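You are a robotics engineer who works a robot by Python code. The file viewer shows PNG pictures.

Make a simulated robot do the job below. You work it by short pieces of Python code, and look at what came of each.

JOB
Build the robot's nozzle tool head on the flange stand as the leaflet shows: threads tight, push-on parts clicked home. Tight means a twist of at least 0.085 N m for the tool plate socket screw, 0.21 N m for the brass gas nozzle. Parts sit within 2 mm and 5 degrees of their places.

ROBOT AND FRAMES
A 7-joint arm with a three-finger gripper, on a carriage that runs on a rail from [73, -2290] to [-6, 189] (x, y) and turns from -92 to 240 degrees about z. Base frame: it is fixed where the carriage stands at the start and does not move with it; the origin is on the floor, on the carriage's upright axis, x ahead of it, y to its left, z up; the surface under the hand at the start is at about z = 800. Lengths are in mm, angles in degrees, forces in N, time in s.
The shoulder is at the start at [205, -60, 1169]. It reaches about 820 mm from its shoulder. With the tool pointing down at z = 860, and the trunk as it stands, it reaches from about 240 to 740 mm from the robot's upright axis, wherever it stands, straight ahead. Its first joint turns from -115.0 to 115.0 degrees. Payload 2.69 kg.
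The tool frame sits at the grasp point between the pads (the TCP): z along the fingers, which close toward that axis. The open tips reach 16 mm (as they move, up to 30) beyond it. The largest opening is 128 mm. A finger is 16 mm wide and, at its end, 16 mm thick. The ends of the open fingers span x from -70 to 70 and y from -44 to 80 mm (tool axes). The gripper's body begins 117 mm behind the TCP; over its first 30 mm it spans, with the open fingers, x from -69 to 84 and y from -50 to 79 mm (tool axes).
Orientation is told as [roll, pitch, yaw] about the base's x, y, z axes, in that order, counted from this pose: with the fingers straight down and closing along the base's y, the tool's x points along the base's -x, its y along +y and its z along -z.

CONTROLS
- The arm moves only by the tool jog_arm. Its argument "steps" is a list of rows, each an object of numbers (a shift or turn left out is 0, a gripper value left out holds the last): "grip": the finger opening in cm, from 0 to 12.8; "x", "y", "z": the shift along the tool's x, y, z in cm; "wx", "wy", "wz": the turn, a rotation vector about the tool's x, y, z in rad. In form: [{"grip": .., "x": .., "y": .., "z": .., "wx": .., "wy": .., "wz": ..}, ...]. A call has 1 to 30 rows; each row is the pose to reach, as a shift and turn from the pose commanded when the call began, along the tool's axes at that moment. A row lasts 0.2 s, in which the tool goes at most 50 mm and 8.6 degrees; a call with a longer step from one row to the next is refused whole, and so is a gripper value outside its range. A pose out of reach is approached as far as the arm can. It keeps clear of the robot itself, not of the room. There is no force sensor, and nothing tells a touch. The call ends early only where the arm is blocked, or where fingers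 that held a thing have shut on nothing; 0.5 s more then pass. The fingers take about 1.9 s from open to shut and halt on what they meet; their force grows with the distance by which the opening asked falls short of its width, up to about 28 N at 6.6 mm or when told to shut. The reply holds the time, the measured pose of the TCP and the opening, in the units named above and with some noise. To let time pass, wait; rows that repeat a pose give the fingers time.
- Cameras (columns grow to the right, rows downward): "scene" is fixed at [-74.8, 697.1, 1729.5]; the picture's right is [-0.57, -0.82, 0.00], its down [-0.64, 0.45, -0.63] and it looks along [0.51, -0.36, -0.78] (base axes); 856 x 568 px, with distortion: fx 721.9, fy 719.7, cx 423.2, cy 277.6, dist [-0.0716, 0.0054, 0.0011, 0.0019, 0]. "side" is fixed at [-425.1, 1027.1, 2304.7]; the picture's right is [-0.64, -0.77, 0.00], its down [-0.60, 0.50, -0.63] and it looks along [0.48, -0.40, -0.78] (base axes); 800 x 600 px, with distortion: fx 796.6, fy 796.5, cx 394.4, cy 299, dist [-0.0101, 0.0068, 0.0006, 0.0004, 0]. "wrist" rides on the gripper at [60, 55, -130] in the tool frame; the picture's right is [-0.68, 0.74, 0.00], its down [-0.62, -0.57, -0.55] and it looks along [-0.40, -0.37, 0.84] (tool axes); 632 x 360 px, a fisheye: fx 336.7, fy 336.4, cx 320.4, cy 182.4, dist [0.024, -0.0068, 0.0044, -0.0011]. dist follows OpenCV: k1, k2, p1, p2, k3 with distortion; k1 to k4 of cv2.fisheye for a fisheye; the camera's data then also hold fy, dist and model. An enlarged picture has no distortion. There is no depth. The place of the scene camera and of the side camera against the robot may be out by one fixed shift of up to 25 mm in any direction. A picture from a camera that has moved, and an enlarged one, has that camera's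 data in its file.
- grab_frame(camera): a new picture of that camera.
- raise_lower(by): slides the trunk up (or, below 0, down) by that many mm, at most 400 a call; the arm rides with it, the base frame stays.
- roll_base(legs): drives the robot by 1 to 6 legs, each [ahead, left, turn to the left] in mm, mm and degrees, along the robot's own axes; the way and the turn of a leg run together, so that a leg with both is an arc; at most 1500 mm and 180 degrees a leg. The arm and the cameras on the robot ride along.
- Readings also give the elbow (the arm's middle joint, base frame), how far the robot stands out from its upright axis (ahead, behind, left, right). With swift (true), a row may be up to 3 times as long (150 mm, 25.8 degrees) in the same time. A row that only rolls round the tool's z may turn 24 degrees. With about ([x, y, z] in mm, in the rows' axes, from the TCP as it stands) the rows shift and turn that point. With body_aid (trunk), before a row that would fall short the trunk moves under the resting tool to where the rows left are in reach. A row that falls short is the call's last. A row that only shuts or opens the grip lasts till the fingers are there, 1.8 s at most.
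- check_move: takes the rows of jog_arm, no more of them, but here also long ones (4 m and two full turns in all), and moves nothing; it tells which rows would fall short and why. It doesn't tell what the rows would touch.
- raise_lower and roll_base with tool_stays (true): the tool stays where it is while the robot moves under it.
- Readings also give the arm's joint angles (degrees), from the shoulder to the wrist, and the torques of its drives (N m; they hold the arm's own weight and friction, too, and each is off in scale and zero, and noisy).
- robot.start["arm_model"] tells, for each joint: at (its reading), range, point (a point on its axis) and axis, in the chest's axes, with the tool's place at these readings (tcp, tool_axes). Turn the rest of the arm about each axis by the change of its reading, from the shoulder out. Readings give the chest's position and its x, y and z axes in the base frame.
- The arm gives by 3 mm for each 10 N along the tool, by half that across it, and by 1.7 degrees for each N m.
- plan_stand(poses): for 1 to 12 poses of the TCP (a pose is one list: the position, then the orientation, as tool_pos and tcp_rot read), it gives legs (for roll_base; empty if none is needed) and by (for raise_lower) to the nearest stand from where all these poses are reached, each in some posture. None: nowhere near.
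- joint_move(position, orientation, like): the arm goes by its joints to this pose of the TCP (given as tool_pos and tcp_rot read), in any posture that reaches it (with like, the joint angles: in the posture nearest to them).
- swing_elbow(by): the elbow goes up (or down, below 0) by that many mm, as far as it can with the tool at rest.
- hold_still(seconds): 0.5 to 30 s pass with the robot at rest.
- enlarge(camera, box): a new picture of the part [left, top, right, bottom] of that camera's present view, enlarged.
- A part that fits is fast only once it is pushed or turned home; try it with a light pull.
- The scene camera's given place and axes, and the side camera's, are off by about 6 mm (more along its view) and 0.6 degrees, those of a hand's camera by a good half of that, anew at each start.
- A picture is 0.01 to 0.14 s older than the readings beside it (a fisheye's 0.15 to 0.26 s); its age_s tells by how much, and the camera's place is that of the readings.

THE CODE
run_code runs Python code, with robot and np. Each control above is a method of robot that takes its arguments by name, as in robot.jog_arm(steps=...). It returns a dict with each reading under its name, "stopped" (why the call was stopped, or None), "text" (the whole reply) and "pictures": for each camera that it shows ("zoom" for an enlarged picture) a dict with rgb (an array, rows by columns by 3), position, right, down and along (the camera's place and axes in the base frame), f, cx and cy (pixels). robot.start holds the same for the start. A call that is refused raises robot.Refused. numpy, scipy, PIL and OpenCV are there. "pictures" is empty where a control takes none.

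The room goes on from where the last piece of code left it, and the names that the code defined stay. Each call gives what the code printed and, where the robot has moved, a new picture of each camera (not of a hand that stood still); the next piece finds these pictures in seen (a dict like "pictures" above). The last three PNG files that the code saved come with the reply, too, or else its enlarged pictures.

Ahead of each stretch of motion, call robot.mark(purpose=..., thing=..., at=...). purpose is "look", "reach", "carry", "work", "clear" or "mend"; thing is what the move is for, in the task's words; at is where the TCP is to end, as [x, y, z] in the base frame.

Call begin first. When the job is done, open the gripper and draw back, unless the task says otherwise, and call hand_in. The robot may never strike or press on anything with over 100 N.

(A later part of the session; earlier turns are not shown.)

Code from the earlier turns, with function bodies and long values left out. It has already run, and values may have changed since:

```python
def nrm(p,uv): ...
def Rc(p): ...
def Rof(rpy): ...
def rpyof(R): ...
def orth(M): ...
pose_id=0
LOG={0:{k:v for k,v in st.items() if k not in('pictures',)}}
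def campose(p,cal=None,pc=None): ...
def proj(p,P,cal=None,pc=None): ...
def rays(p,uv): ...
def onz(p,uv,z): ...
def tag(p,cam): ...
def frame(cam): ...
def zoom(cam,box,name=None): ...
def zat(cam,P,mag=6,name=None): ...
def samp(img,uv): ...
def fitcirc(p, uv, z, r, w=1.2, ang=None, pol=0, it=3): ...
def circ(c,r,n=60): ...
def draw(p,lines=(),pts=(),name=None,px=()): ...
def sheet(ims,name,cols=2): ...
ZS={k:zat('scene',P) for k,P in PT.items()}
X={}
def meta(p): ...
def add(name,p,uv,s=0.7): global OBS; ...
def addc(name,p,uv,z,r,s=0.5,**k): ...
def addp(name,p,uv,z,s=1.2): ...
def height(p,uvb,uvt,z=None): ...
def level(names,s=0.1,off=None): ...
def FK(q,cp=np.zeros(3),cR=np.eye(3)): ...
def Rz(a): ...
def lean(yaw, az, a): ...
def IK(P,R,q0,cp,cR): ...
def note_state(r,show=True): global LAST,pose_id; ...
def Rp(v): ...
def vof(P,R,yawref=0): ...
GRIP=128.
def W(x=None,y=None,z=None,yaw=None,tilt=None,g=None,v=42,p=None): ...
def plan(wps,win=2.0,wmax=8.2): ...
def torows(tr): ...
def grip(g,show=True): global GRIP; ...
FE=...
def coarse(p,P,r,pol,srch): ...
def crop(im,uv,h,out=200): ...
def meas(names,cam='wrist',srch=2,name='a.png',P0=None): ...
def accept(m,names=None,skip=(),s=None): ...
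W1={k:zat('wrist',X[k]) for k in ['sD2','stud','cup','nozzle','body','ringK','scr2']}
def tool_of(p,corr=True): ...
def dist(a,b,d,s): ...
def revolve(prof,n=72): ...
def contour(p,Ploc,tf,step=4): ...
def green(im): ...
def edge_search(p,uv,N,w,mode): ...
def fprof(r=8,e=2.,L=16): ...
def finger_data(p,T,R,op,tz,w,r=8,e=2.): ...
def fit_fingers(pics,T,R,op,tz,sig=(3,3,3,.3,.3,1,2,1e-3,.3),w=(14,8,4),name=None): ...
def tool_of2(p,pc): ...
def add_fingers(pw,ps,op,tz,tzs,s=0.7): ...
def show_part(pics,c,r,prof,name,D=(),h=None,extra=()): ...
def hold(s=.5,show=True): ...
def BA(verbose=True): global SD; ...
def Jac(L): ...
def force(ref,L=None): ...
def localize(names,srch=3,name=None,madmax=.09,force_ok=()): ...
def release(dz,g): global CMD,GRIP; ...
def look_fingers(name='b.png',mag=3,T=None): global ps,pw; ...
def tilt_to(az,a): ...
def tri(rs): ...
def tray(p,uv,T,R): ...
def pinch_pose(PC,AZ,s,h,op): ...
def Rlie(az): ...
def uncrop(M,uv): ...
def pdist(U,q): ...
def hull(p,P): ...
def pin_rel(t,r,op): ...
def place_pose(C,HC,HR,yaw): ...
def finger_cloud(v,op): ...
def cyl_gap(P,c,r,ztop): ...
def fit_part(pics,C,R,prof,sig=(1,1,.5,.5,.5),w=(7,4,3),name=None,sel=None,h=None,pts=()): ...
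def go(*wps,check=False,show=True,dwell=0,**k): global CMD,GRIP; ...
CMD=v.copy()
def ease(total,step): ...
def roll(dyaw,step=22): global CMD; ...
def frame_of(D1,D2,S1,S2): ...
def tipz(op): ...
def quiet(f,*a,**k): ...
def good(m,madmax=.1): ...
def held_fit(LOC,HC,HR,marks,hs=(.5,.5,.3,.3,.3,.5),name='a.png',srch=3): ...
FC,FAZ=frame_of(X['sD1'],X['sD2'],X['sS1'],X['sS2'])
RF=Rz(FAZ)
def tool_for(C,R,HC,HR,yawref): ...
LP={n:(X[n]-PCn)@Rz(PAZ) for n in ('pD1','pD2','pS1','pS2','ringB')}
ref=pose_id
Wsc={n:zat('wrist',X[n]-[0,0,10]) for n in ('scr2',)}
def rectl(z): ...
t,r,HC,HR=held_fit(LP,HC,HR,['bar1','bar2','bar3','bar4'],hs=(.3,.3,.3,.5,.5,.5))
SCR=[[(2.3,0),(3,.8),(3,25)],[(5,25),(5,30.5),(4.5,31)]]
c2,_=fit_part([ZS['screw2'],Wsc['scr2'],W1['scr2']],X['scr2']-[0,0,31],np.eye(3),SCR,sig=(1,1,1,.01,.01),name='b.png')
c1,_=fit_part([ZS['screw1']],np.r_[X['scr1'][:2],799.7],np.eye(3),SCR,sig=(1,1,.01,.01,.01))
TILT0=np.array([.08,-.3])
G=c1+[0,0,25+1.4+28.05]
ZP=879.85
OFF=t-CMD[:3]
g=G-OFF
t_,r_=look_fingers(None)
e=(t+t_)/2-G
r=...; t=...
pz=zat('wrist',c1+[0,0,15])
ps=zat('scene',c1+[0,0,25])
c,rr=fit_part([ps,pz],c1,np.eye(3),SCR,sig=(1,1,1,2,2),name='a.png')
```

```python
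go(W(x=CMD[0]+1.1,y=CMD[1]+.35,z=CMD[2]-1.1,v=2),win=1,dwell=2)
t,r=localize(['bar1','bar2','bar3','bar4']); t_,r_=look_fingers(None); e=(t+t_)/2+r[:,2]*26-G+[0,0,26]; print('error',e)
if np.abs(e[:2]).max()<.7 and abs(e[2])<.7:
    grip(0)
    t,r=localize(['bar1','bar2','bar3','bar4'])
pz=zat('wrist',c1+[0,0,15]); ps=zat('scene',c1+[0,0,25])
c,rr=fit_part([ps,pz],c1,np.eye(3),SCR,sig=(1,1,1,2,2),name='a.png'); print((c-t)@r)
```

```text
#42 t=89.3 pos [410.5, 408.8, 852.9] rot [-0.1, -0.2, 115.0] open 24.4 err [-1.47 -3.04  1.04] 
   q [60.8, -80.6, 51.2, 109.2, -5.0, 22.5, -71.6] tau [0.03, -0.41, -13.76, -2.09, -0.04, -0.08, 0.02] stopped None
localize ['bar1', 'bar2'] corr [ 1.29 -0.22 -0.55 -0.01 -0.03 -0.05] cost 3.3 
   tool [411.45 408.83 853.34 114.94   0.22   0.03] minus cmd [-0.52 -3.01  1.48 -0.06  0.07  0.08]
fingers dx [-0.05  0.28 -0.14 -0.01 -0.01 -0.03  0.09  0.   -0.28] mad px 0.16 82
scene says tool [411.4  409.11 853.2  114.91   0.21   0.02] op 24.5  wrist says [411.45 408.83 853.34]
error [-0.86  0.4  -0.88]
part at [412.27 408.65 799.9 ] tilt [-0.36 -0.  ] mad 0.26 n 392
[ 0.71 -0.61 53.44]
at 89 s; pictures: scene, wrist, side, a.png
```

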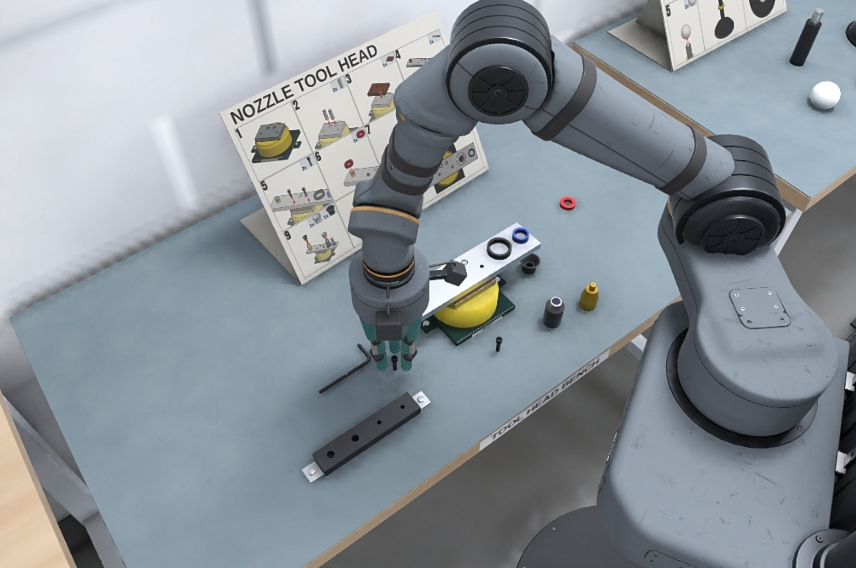

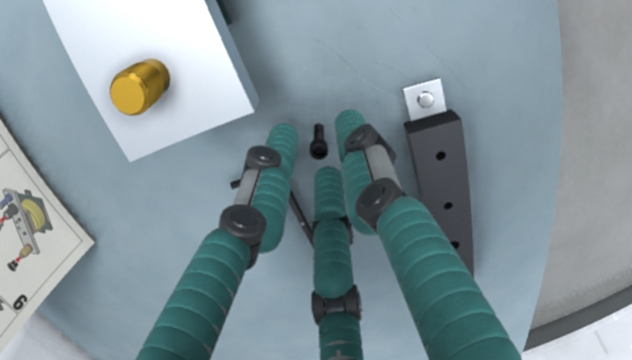

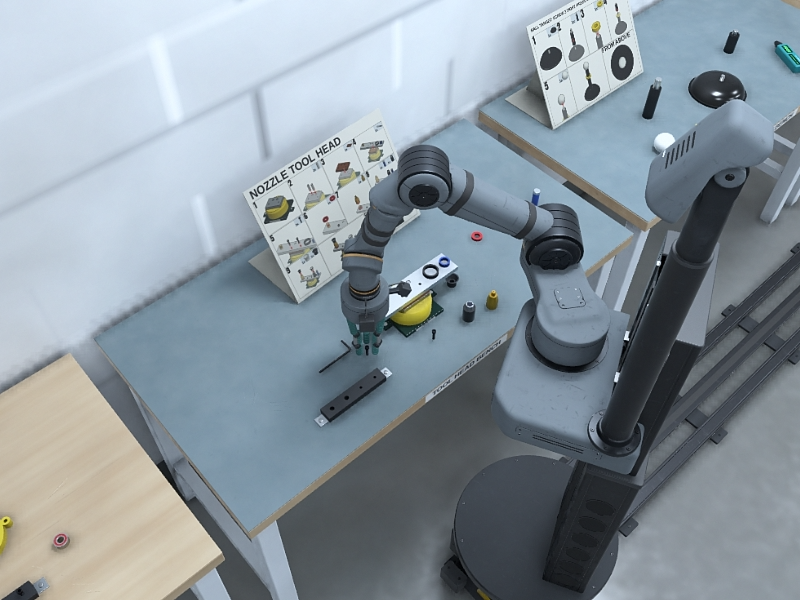

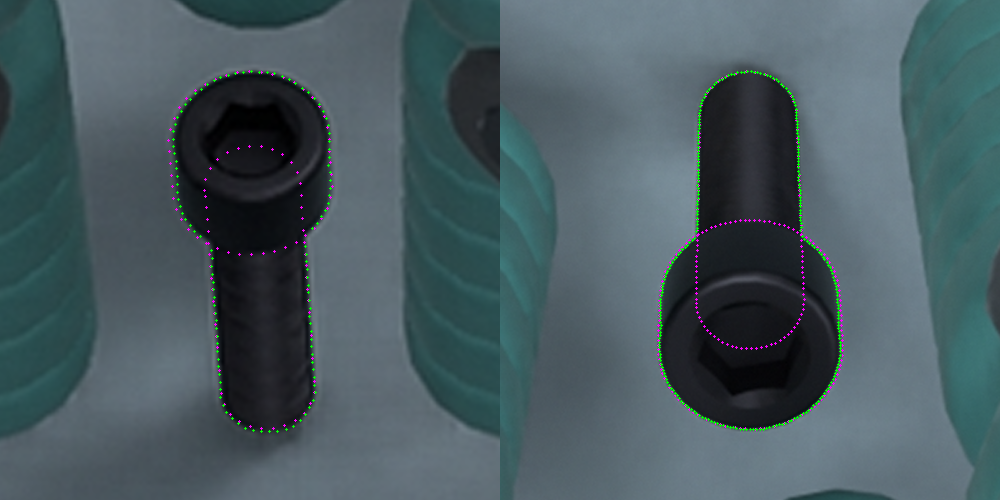

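```python
grip(0); assert 8<LAST['opening']<11
PCF=np.r_[FC[:2]+[-.14,.07],ZP]; PAZ2=FAZ+.1; RP=Rz(PAZ2)
for n in LP: X['q'+n[1:]]=PCF+RP@LP[n]; FE['q'+n[1:]]=FE[n]
X['qB']=PCF+RP@[0,-112,10]; FE['qB']=(12.9,0); X['qK']=PCF+RP@[0,-68,10]; X['qT']=PCF+RP@[0,85,17.55]; FE['qT']=(5.8,0)
HC=np.array([0,0,53.4]); OFF=np.array([0,-3.1,1.6])
H1=(X['qS1']+X['sS1'])/2; H1[2]=ZP
g=H1+[0,0,53.4+5]-OFF
robot.mark(purpose='carry',thing='socket screw',at=(H1+[0,0,32.4]).tolist())
go(W(z=CMD[2]+20,v=12),W(x=413,y=405,z=965,v=28),W(p=g,z=g[2]+30,v=26),W(z=g[2],v=10),dwell=2)
MK=['qD1','qD2','qS1','qS2','bar1','bar2','bar3','bar4']
t,r=localize(MK); t_,r_=look_fingers(None)
c=t+r@HC; pz=zat('wrist',c+[0,0,12]); ps=zat('scene',c+[0,0,12])
c,rr=fit_part([ps,pz],c,np.eye(3),SCR,sig=(1,1,.4,2,2),name='a.png',w=(9,5,3),sel=lambda L,p:(L[:,2]<22)); print((c-t)@r,H1)
```

```text
#43 t=90.3 pos [410.3, 408.6, 853.0] rot [-0.1, -0.2, 115.0] open 9.6 err [-1.67 -3.24  1.14] 
   q [60.9, -80.7, 51.1, 109.2, -5.0, 22.5, -71.6] tau [-0.14, -0.21, -13.3, -2.54, -0.07, -0.02, 0.02] stopped None
#44 t=93.8 pos [444.7, 279.4, 938.5] rot [0.2, 0.0, 115.0] open 9.6 err [ 1.77 -3.44  1.85] 
   q [73.1, -74.3, 34.7, 116.9, -8.3, 33.1, -92.6] tau [0.02, 0.03, -12.25, -2.94, 0.0, 0.03, -0.04] stopped None
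localize ['qD1', 'qD2', 'qS2', 'bar1', 'bar2', 'bar3', 'bar4'] corr [-0.94  0.15  0.03  0.11  0.12 -0.09] cost 5.2 
   tool [445.08 279.84 937.59 114.91  -0.03   0.24] minus cmd [ 2.15 -2.99  0.94 -0.09 -0.18  0.29]
fingers dx [ 0.01  0.25 -0.17  0.01 -0.   -0.02 -0.29  0.   -0.32] mad px 0.19 62
scene says tool [445.09 280.09 937.41 114.88  -0.03   0.24] op 8.5  wrist says [445.08 279.84 937.59]
part at [445.48 279.99 883.35] tilt [-0.59 -0.87] mad 0.05 n 145
[ 0.1  -0.65 54.23] [442.93 279.74 879.85]
at 94 s; pictures: scene, wrist, side, a.png
```

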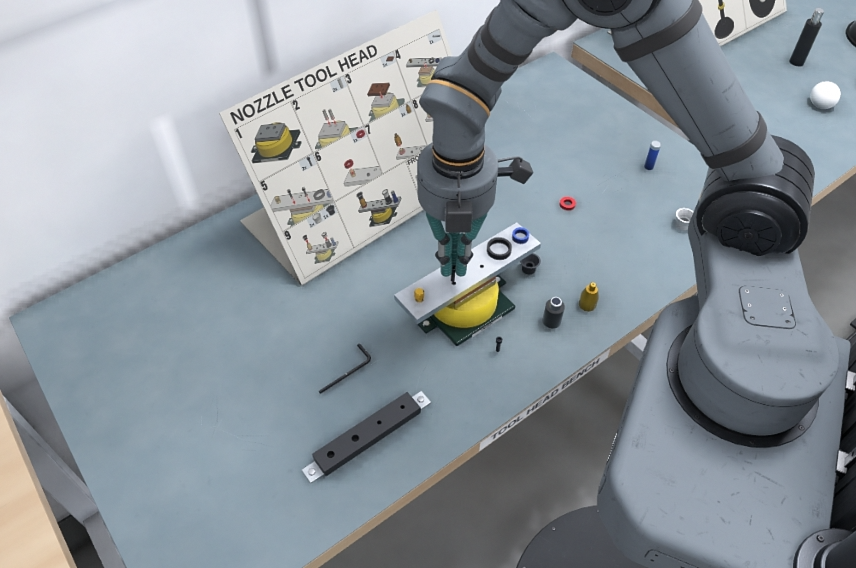

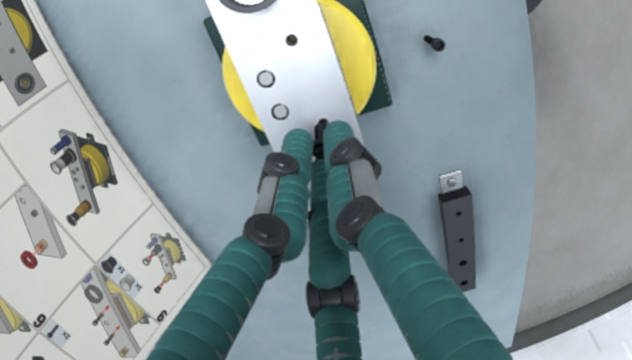

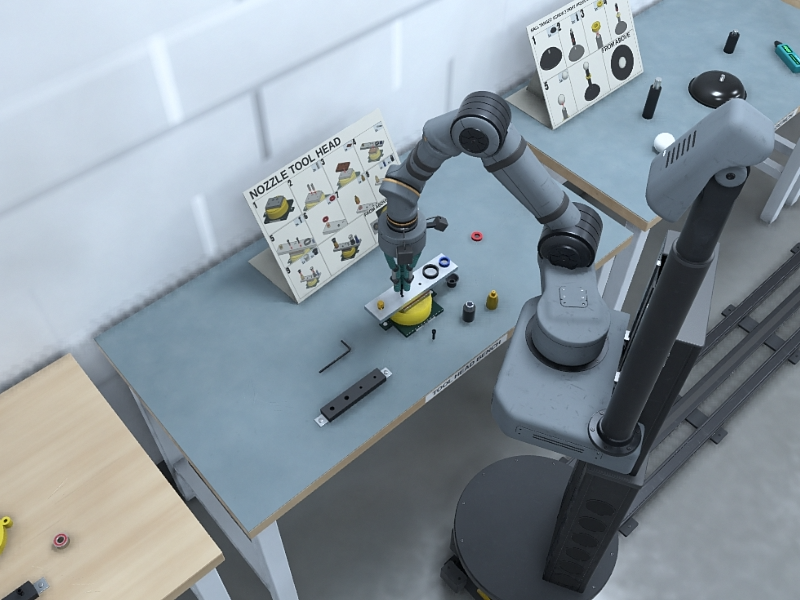

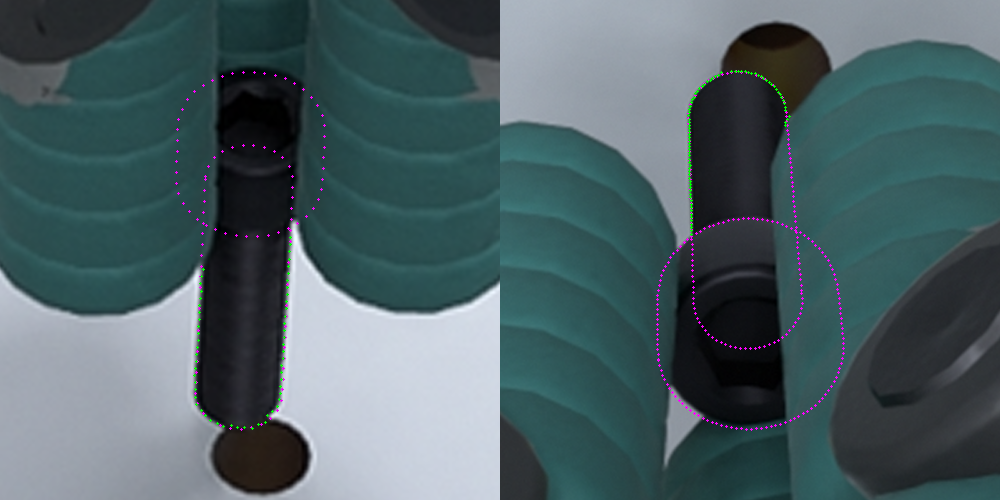

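```python
HC=(c-t)@r; HR=r.T@rr
def part_now(prof,marks,name='a.png',zc=12,sel=None,sig=(.6,.6,.3,.5,.5),w=(7,4,3)):
    global t,r,c,rr,pz,ps
    t,r=localize(marks); c=t+r@HC; pz=zat('wrist',c+[0,0,zc]); ps=zat('scene',c+[0,0,zc])
    c,rr=fit_part([ps,pz],c,r@HR,prof,sig=sig,name=name,w=w,sel=sel); print('   in hand',(c-t)@r)
go(W(x=CMD[0]-2.1,y=CMD[1]-.2,z=CMD[2]-1.6,v=2),win=1,dwell=2)
part_now(SCR,MK,sel=lambda L,p:(L[:,2]<22)&(L[:,2]>.7)); print(H1-c)
```

```text
#45 t=94.9 pos [441.3, 279.2, 935.8] rot [0.2, 0.0, 115.0] open 9.6 err [ 0.47 -3.44  0.75] 
   q [73.4, -74.8, 34.7, 117.6, -8.1, 32.3, -92.1] tau [-0.5, 0.01, -11.67, -3.31, -0.03, 0.1, -0.02] stopped None
localize ['qD1', 'qD2', 'qS1', 'qS2', 'bar1', 'bar2', 'bar3', 'bar4'] corr [-0.85  0.26 -0.38 -0.01  0.01 -0.04] cost 3.1 
   tool [441.84 279.5  935.93 114.95  -0.     0.25] minus cmd [ 1.01 -3.13  0.88 -0.05 -0.15  0.3 ]
part at [442.15 279.49 882.15] tilt [-0.11 -1.07] mad 0.16 n 134
   in hand [ 0.24 -0.48 53.78]
[ 0.78  0.25 -2.3 ]
at 95 s; pictures: scene, wrist, side, a.png
```

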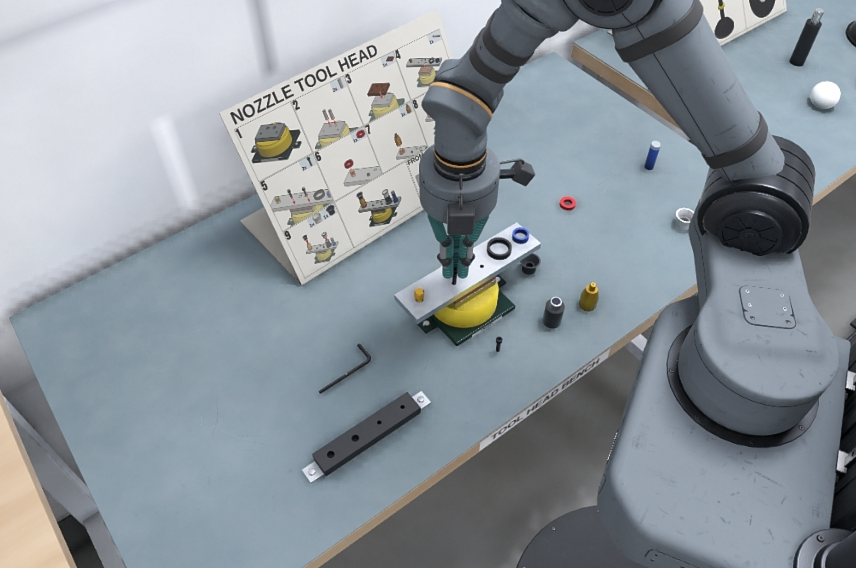

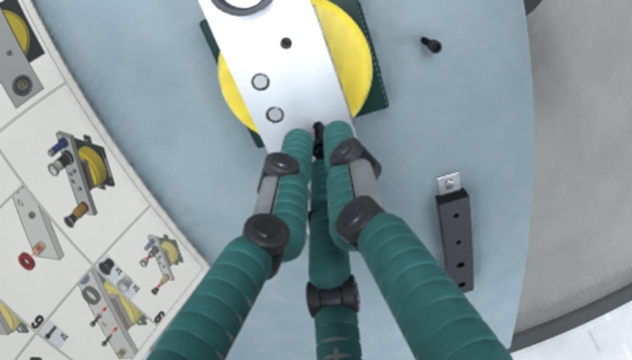

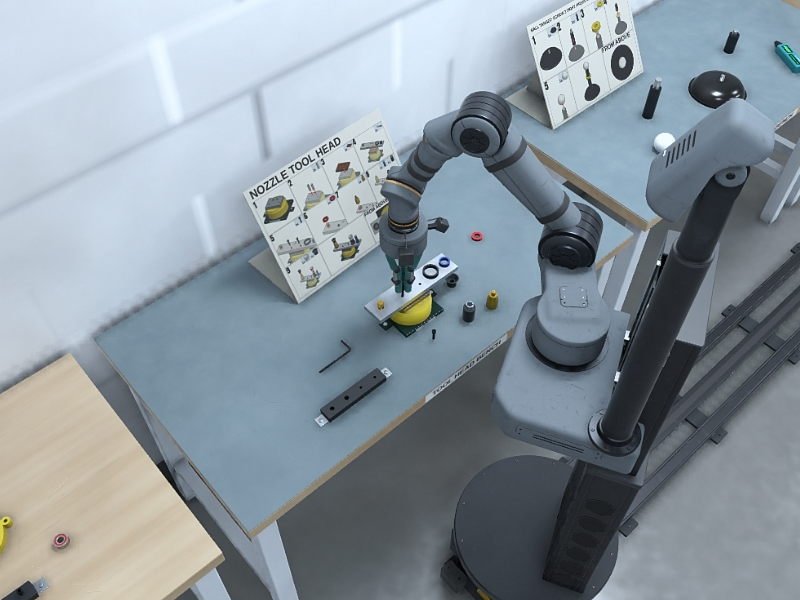

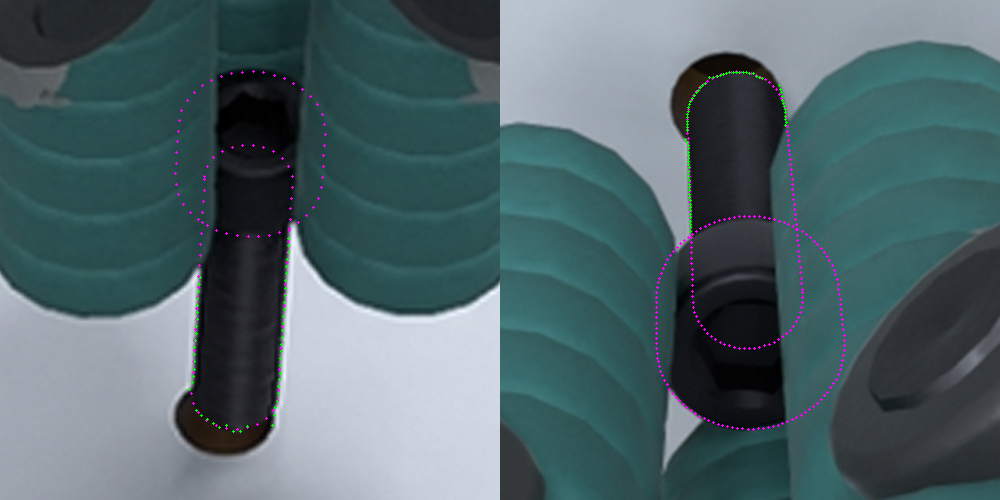

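```python
ref=pose_id
go(W(x=CMD[0]+.95,y=CMD[1]+.25,z=CMD[2]-1,v=1.3),W(z=CMD[2]-6,v=2.2),win=1,dwell=1); force(ref)
part_now(SCR,MK,sel=lambda L,p:(L[:,2]<22)&(L[:,2]>5),sig=(.6,.6,.01,1,1)); print(H1-c)
```

```text
#46 t=96.2 pos [441.7, 281.0, 930.6] rot [0.1, 0.1, 115.0] open 9.6 err [-0.08 -1.89  1.55] 
   q [73.5, -75.1, 35.6, 117.8, -7.8, 30.9, -91.4] tau [0.08, -0.59, -12.0, -2.25, 0.0, 0.17, 0.03] stopped None
   force on tool ~ [0.84 0.26 0.95] give [-0.55  1.55  0.8 ]
localize ['qD1', 'qD2', 'qS1', 'qS2', 'bar1', 'bar2', 'bar3'] corr [-0.49 -1.59  0.73  0.03  0.06  0.07] cost 8.4 
   tool [441.47 279.32 930.86 114.95  -0.     0.14] minus cmd [-0.31 -3.57  1.81 -0.05 -0.15  0.19]
part at [442.05 279.59 876.63] tilt [-0.46 -1.42] mad 0.02 n 56
   in hand [ 0.06 -0.76 54.23]
[0.88 0.15 3.22]
at 96 s; pictures: scene, wrist, side, a.png
```

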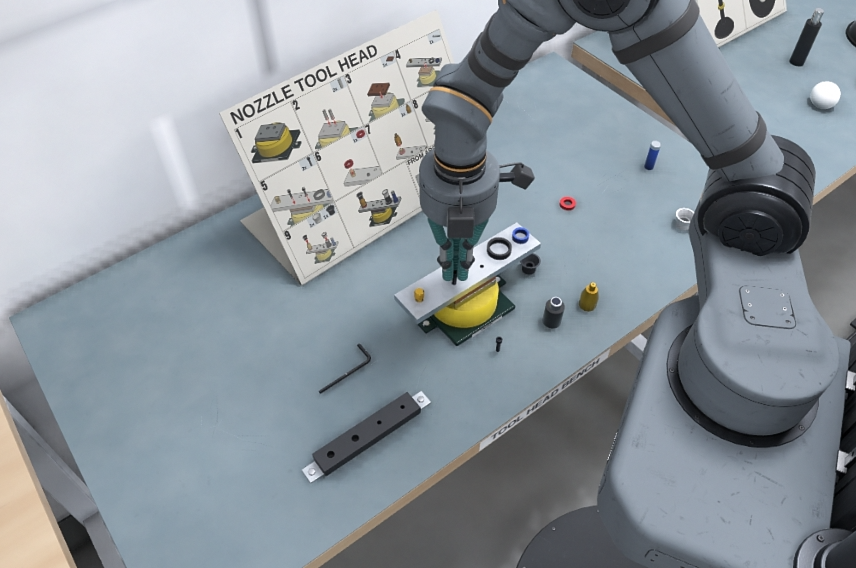

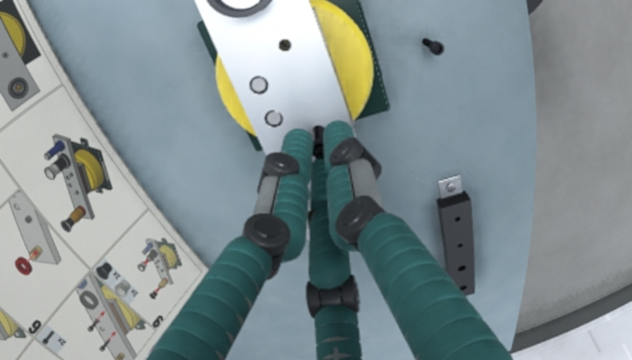

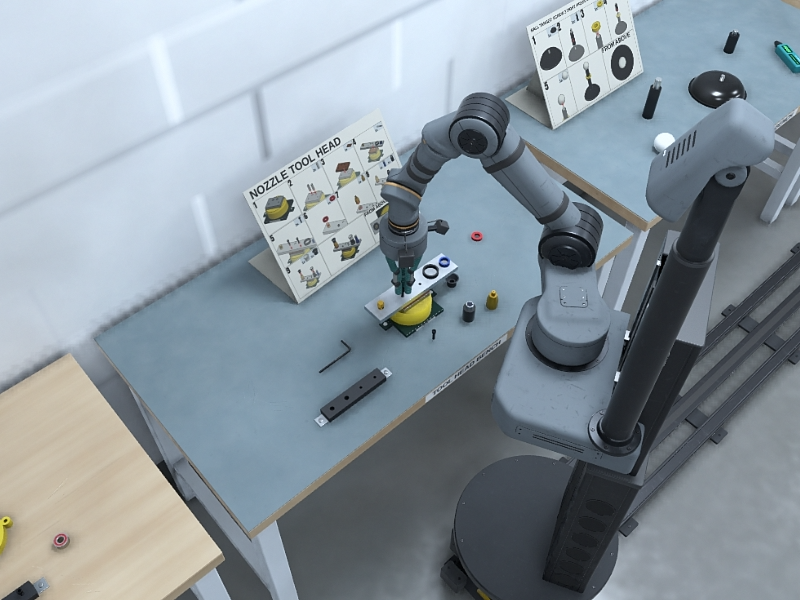

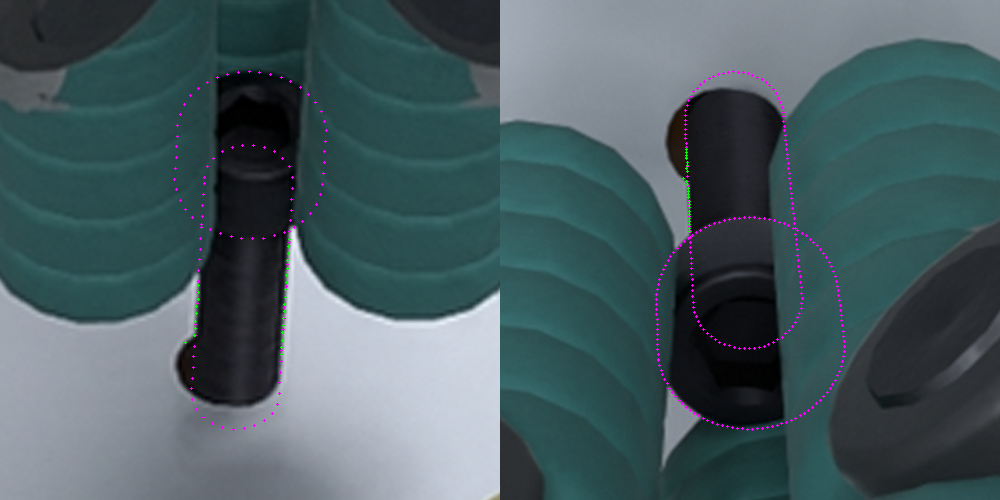

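```python
HC[2]=53.8
go(W(x=CMD[0]+1.35,y=CMD[1]+.4,z=CMD[2]-3,v=2.2),W(z=CMD[2]-18.3-1.2,v=3.5),win=1,dwell=1); force(ref)
t,r=localize(MK); print('tip at',t+r@HC,'flange hole',X['sS1'])
pz=zat('wrist',t-[0,0,26]); ps=zat('scene',t-[0,0,26]); show_part([ps,pz],t+r@HC,r@HR,SCR,'a.png')
```

```text
#47 t=98.1 pos [443.4, 279.8, 911.8] rot [0.4, -0.1, 115.0] open 9.6 err [ 0.27 -3.49  2.25] 
   q [73.4, -74.8, 39.0, 117.1, -6.9, 28.1, -91.1] tau [-1.07, -0.41, -11.52, -3.14, 0.21, -0.51, -0.04] stopped None
   force on tool ~ [-1.06 -2.26  4.78] give [-0.2  -0.05  1.5 ]
localize ['qD1', 'qD2', 'qS2', 'bar1', 'bar2', 'bar3'] corr [ 0.49 -0.78 -0.31  0.07  0.01 -0.01] cost 8.1 
   tool [443.2  279.88 912.55 114.89  -0.07   0.37] minus cmd [ 0.08 -3.41  3.   -0.11 -0.22  0.42]
tip at [443.49 279.99 858.75] flange hole [443.   279.7  858.75]
at 98 s; pictures: scene, wrist, side, a.png
```

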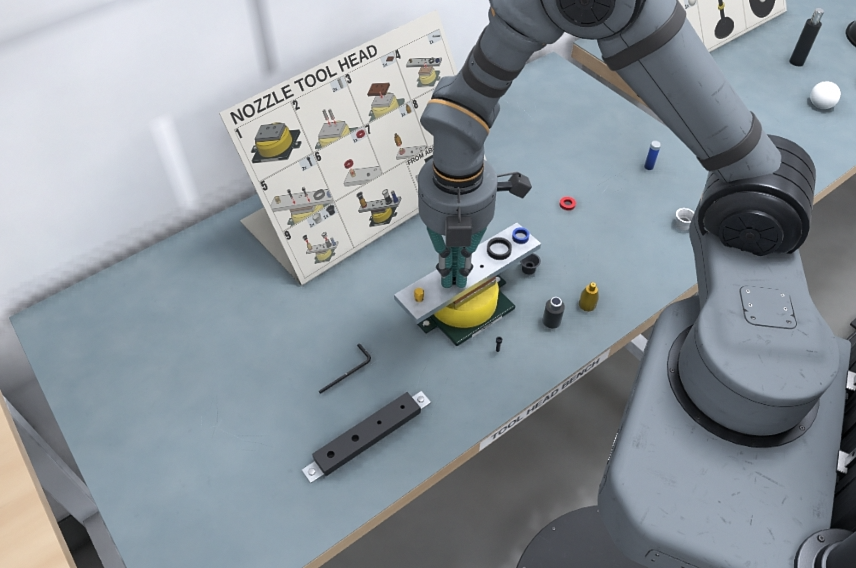

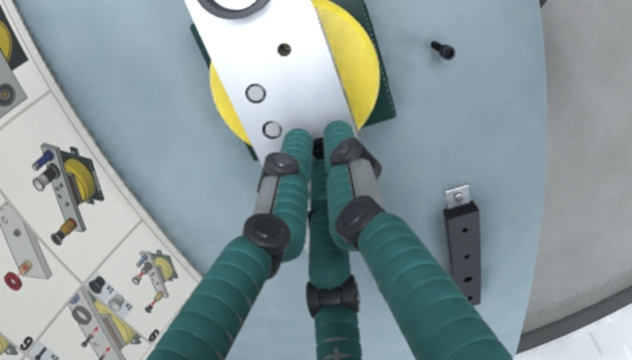

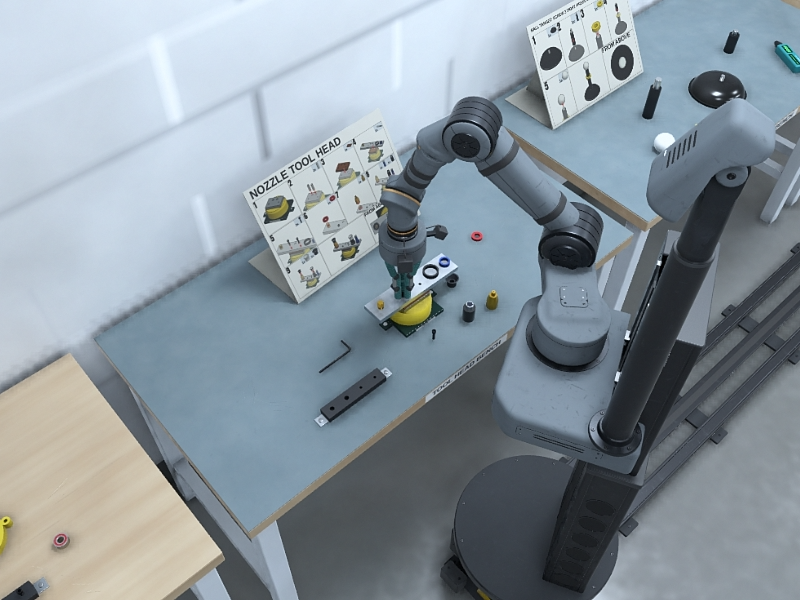

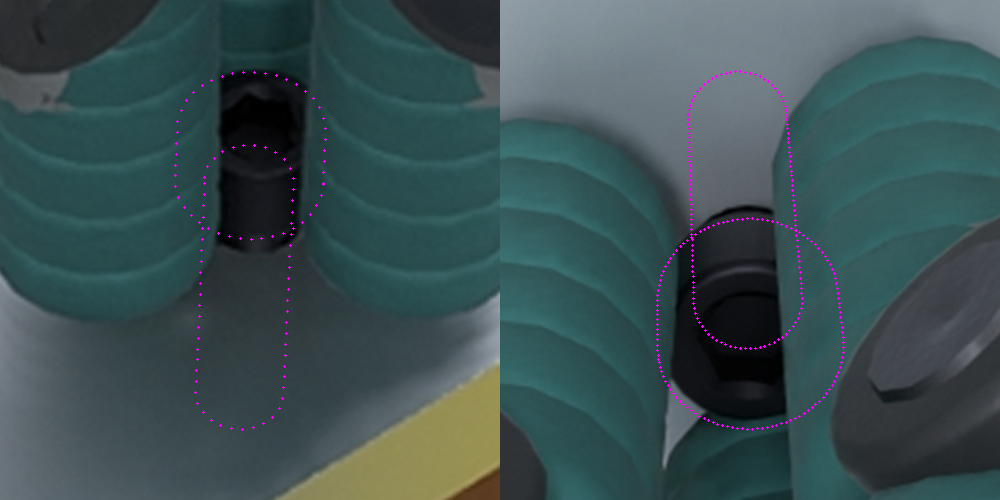

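```python
robot.mark(purpose='work',thing='socket screw',at=(H1+[0,0,29]).tolist())
def turn(deg,step=20,dwell=1,show=True,pre=(),post=(),dz=0):
    # clockwise seen from above for deg>0
    global CMD,GRIP
    z=-dz/10; rows=[dict(p_) for p_ in pre]
    rows+=[{'wz':float(np.radians(a)),'z':z} for a in ease(deg,step)]
    rows+=[dict(rows[-1])]*dwell+[dict(rows[-1],**p_) for p_ in post]; assert len(rows)<=30
    txt=robot.check_move(steps=rows)['text']; assert txt.startswith('every'),txt
    r=robot.jog_arm(steps=rows); CMD[:3]+=Rp(CMD)[:,2]*rows[-1].get('z',0)*10; CMD[3]-=deg
    gs=[q['grip'] for q in rows if 'grip' in q]
    if gs: GRIP=gs[-1]*10
    note_state(r,show)
    if r['stopped'] or 'out of reach' in r['text']: print(r['text']); raise RuntimeError
turn(240,step=18,dwell=2); force(ref)
MK=['qD1','qD2','qS2','bar1','bar2','bar3','bar4','body','qB','washer','nozzle']
t,r=localize(MK,name='b.png'); print('tip at',t+r@HC)
pz=zat('wrist',t-[0,0,26]); ps=zat('scene',t-[0,0,26]); show_part([ps,pz],np.r_[H1[:2],t[2]-53.8],np.eye(3),SCR,'a.png')
```

```text
#48 t=101.6 pos [442.5, 280.1, 912.9] rot [0.0, 0.1, -125.1] open 9.6 err [-0.63 -3.19  3.35] 
   q [76.4, -78.1, 39.5, 115.4, -7.1, 29.2, 148.9] tau [-1.32, -0.33, -11.66, -3.82, 0.11, -0.39, 0.02] stopped None
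   force on tool ~ [-1.15 -2.02  2.38] give [-1.1   0.25  2.6 ]
localize ['qD1', 'qD2', 'qS2', 'bar1', 'bar2', 'bar3', 'bar4', 'qB', 'nozzle'] corr [ 0.05  0.2  -0.71 -0.07 -0.08  0.24] cost 15.6 
   tool [ 443.05  279.97  911.95 -124.93    0.12    0.01] minus cmd [-0.08 -3.32  2.4   0.07 -0.03  0.06]
tip at [442.57 280.54 858.15]
at 102 s; pictures: scene, wrist, side, b.png, a.png
```

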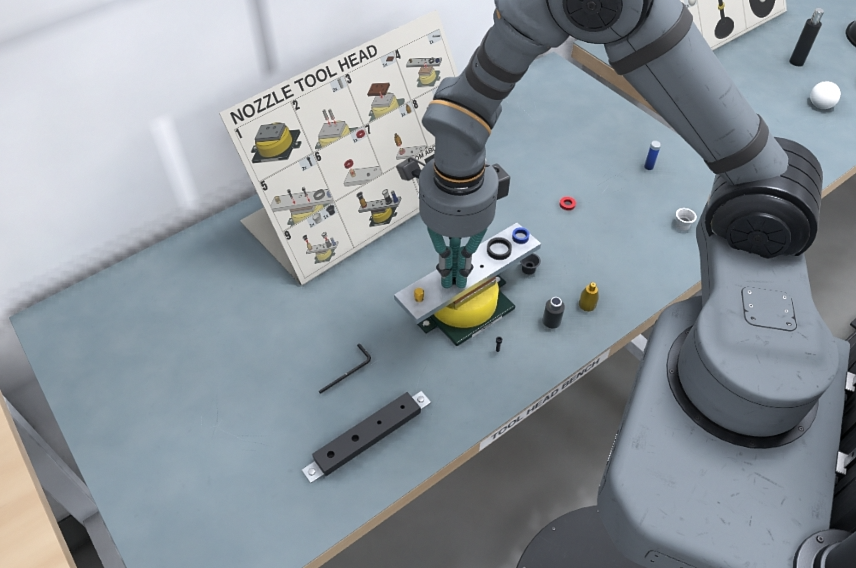

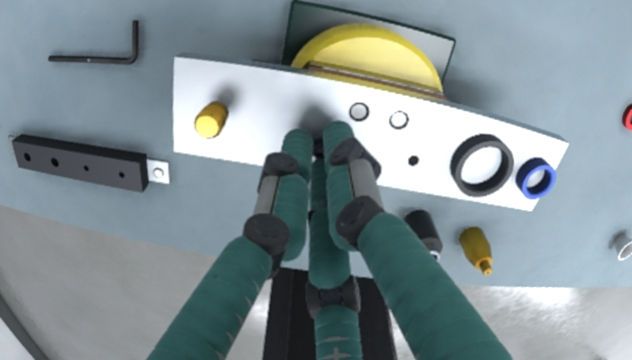

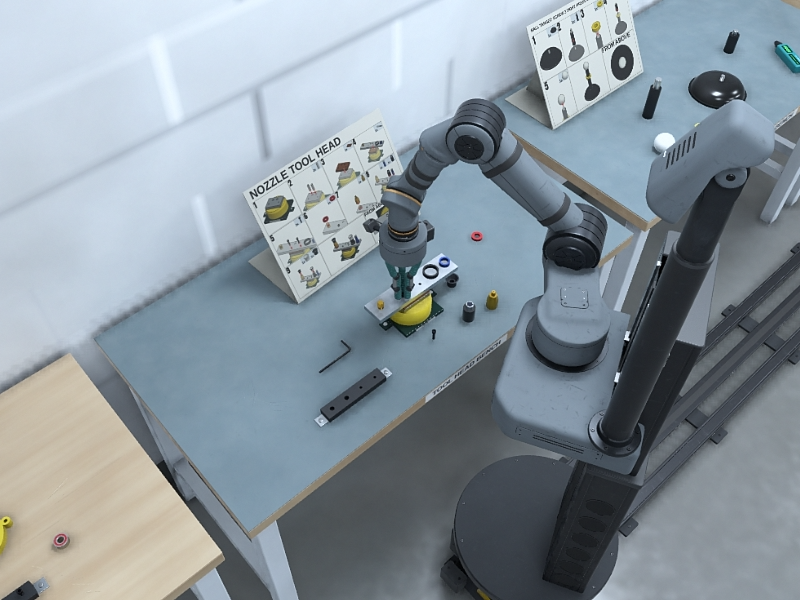

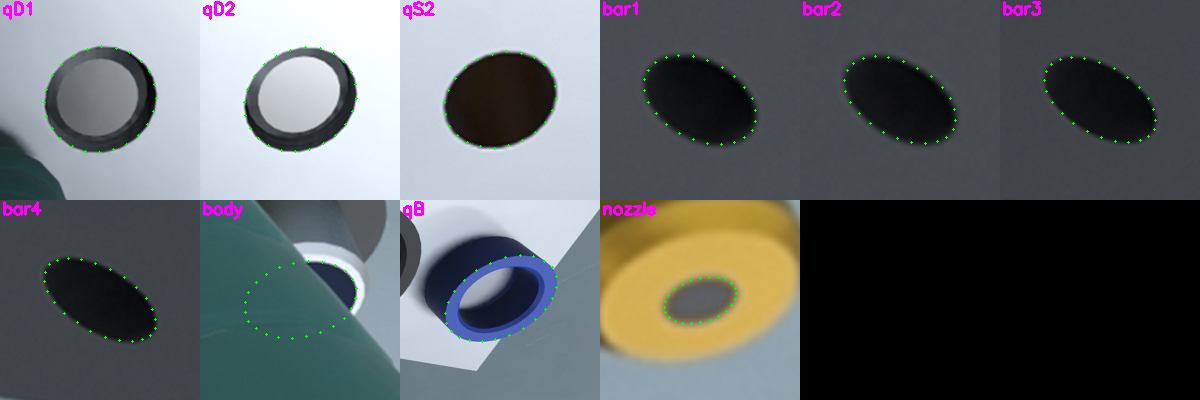

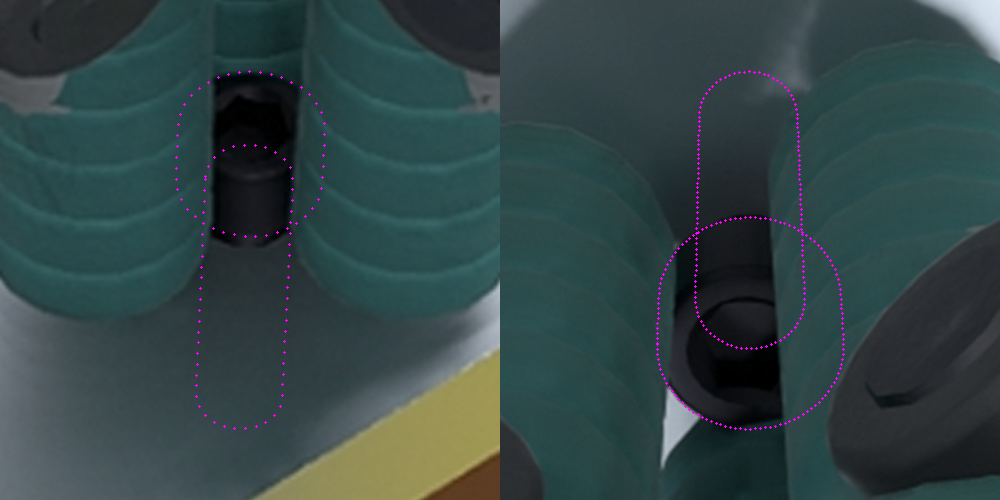

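```python
def ease(total,step):
    a=abs(total)
    if a<=16: n=max(1,int(np.ceil(a/min(step,8)))); return np.arange(1,n+1)/n*total
    e=min(8,step); n=int(np.ceil((a-2*e)/step)); w=np.r_[e,np.ones(n)*(a-2*e)/n,e]; return np.cumsum(w)*np.sign(total)
def regrip(back,dz,op,show=False): turn(-back,step=23,dwell=1,pre=[{'grip':op/10}],post=[{'grip':0}],dz=dz,show=show)
def screw_z(H,z0):
    p=zat('scene',np.r_[H[:2],z0+28]); return p
for k in range(2):
    regrip(310,0.2 if k==0 else -0.8,17,True)
    turn(310,step=22,dwell=1); force(ref)
    t,r=localize(MK); print('fingertips above plate',t[2]-28.05-ZP)
pz=zat('wrist',t-[0,0,26]); ps=zat('scene',t-[0,0,26]); show_part([ps,pz],np.r_[H1[:2],858.15-620/360],np.eye(3),SCR[1:],'a.png',h=1)
```

```text
#49 t=106.2 pos [444.6, 280.1, 911.2] rot [-0.3, -0.3, -175.0] open 9.9 err [ 1.47 -3.19  1.45] 
   q [72.9, -73.9, 38.8, 118.0, -5.9, 27.0, -161.7] tau [-0.34, -0.5, -12.34, -2.87, 0.12, -0.18, -0.02] stopped None
#50 t=110.3 pos [443.3, 279.4, 910.2] rot [-0.3, -0.2, -124.8] open 9.7 err [ 0.17 -3.89  0.45] 
   q [74.6, -76.0, 39.3, 116.7, -6.6, 28.1, 148.3] tau [-0.32, 0.08, -15.11, -3.86, 0.02, -0.16, 0.0] stopped None
   force on tool ~ [-0.5  -0.09 -7.23] give [-0.3  -0.45 -0.3 ]
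localize ['qD1', 'qD2', 'qS2', 'bar1', 'bar2', 'bar3', 'bar4', 'qB', 'nozzle'] corr [ 1.14  0.29  0.41  0.07 -0.11 -0.  ] cost 17.4 
   tool [ 443.09  279.82  909.87 -124.76    0.1     0.22] minus cmd [-0.03 -3.47  0.12  0.24 -0.05  0.27]
fingertips above plate 1.9658571117840893
#51 t=115.1 pos [443.1, 279.6, 912.1] rot [0.2, -0.1, -175.0] open 9.7 err [-0.03 -3.69  3.15] 
   q [73.8, -75.4, 39.3, 117.1, -7.3, 27.6, -160.2] tau [-0.93, -0.34, -12.78, -3.52, -0.01, -0.4, 0.04] stopped None
#52 t=118.8 pos [444.0, 280.5, 910.3] rot [-0.1, 0.1, -125.1] open 9.2 err [ 0.87 -2.79  1.35] 
   q [74.9, -76.5, 39.2, 116.7, -6.9, 27.9, 149.4] tau [-1.46, -0.02, -13.44, -4.2, 0.1, -0.37, 0.04] stopped None
   force on tool ~ [-1.08 -1.7  -2.47] give [0.4  0.65 0.6 ]
localize ['qD1', 'qD2', 'qS2', 'qB'] corr [-0.66 -0.87  0.8   0.03  0.01  1.69] cost 27.1 
   tool [ 442.73  279.76  910.05 -123.56    0.12   -0.01] minus cmd [-0.4  -3.53  1.1   1.44 -0.03  0.04]
fingertips above plate 2.1479113903557163
at 119 s; pictures: scene, wrist, side, a.png
```

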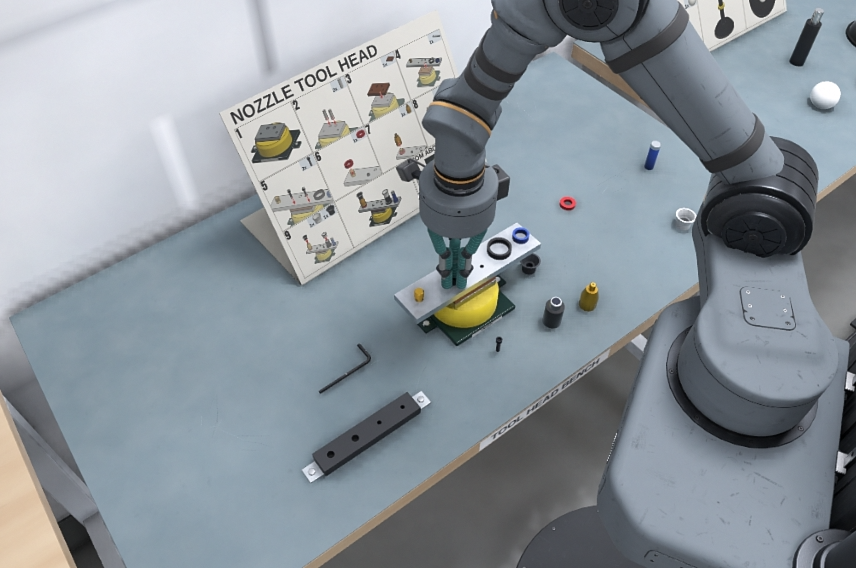

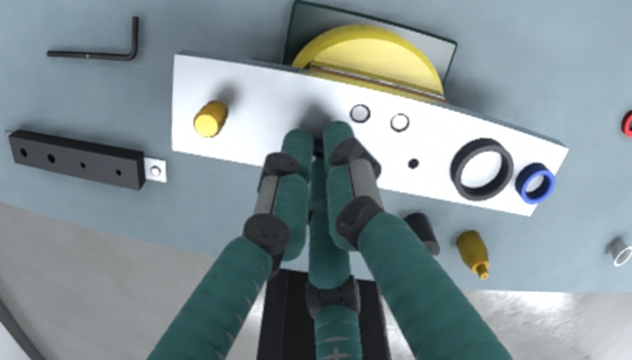

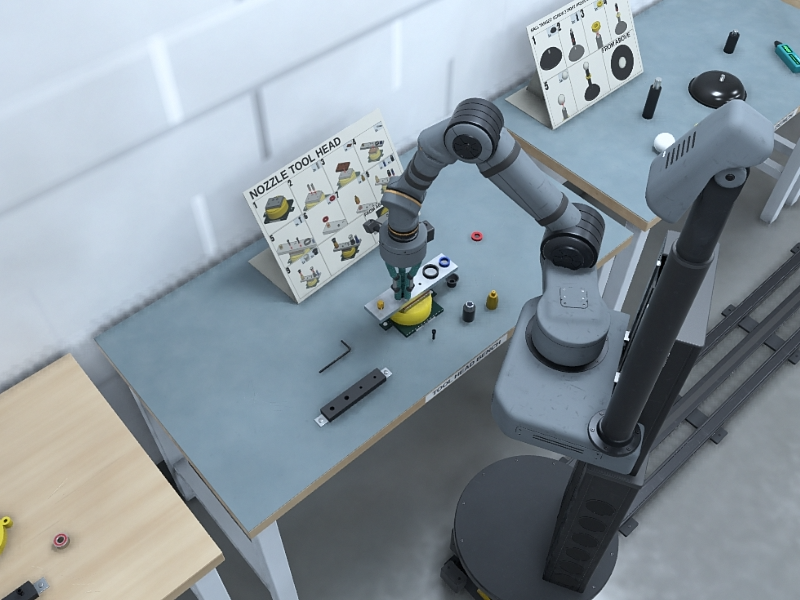

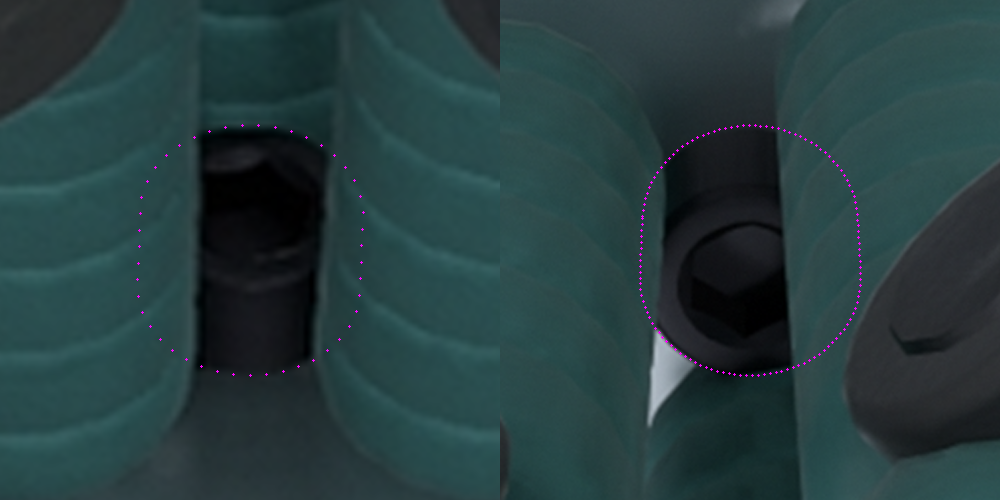

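```python
regrip(310,0,17,True); turn(310,step=22,dwell=0); force(ref)
regrip(310,-.2,17,True); turn(190,step=22,dwell=2); force(ref)
t,r=localize(MK); print('fingertips above plate',t[2]-28.05-ZP)
m=meas(['qS2','qD2'],cam='scene',name=None)
pz=zat('wrist',t-[0,0,26]); ps=zat('scene',t-[0,0,26]); show_part([ps,pz],np.r_[H1[:2],858.15-1120/360],np.eye(3),SCR[1:],'a.png',h=1)
print('free j7 torque',np.mean([LOG[i]['joint torques'][6] for i in range(0,46)]),np.std([LOG[i]['joint torques'][6] for i in range(0,46)]))
```

```text
#53 t=123.3 pos [444.3, 280.5, 910.8] rot [-0.1, -0.4, -175.0] open 9.6 err [ 1.17 -2.79  1.85] 
   q [73.8, -75.0, 39.1, 117.2, -6.4, 27.7, -161.6] tau [-0.26, -0.01, -12.89, -3.55, -0.22, -0.28, 0.07] stopped None
#54 t=127.3 pos [444.3, 280.5, 910.1] rot [-0.4, -0.2, -125.0] open 9.6 err [ 1.17 -2.79  1.15] 
   q [75.2, -76.6, 39.6, 116.1, -6.4, 28.5, 148.2] tau [-0.32, 0.07, -14.63, -4.15, 0.04, -0.22, -0.05] stopped None
   force on tool ~ [-0.84 -0.41 -6.25] give [0.7  0.65 0.4 ]
#55 t=132.6 pos [443.0, 280.4, 911.7] rot [-0.1, 0.1, -175.0] open 8.4 err [-0.13 -2.89  2.95] 
   q [71.8, -73.0, 38.0, 119.0, -6.6, 26.6, -160.8] tau [-0.91, 0.26, -10.32, -2.41, -0.11, 0.13, 0.06] stopped None
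#56 t=135.1 pos [443.5, 280.3, 911.4] rot [-0.1, -0.1, -5.0] open 8.4 err [ 0.37 -2.99  2.65] 
   q [74.5, -76.0, 38.9, 117.1, -7.0, 27.7, 29.5] tau [-0.33, -0.27, -11.4, -2.01, 0.04, 0.0, 0.03] stopped None
   force on tool ~ [ 0.39 -0.09  3.7 ] give [-0.1   0.45  1.9 ]
localize ['body', 'nozzle'] corr [-0.87 -0.18  0.23  0.01  0.03  0.45] cost 3.7 
   tool [442.84 279.68 910.91  -4.71   0.06  -0.02] minus cmd [-0.29 -3.61  2.16  0.29 -0.09  0.03]
fingertips above plate 3.0129019220745477
qS2 d [-0.02 -0.04] r 3.40 mad 0.05 | qD2 d [ 2.07 -0.61] r 5.39 mad 0.33 | 
free j7 torque 0.007391304347826089 0.03661995076390533
at 135 s; pictures: scene, wrist, side, a.png
```

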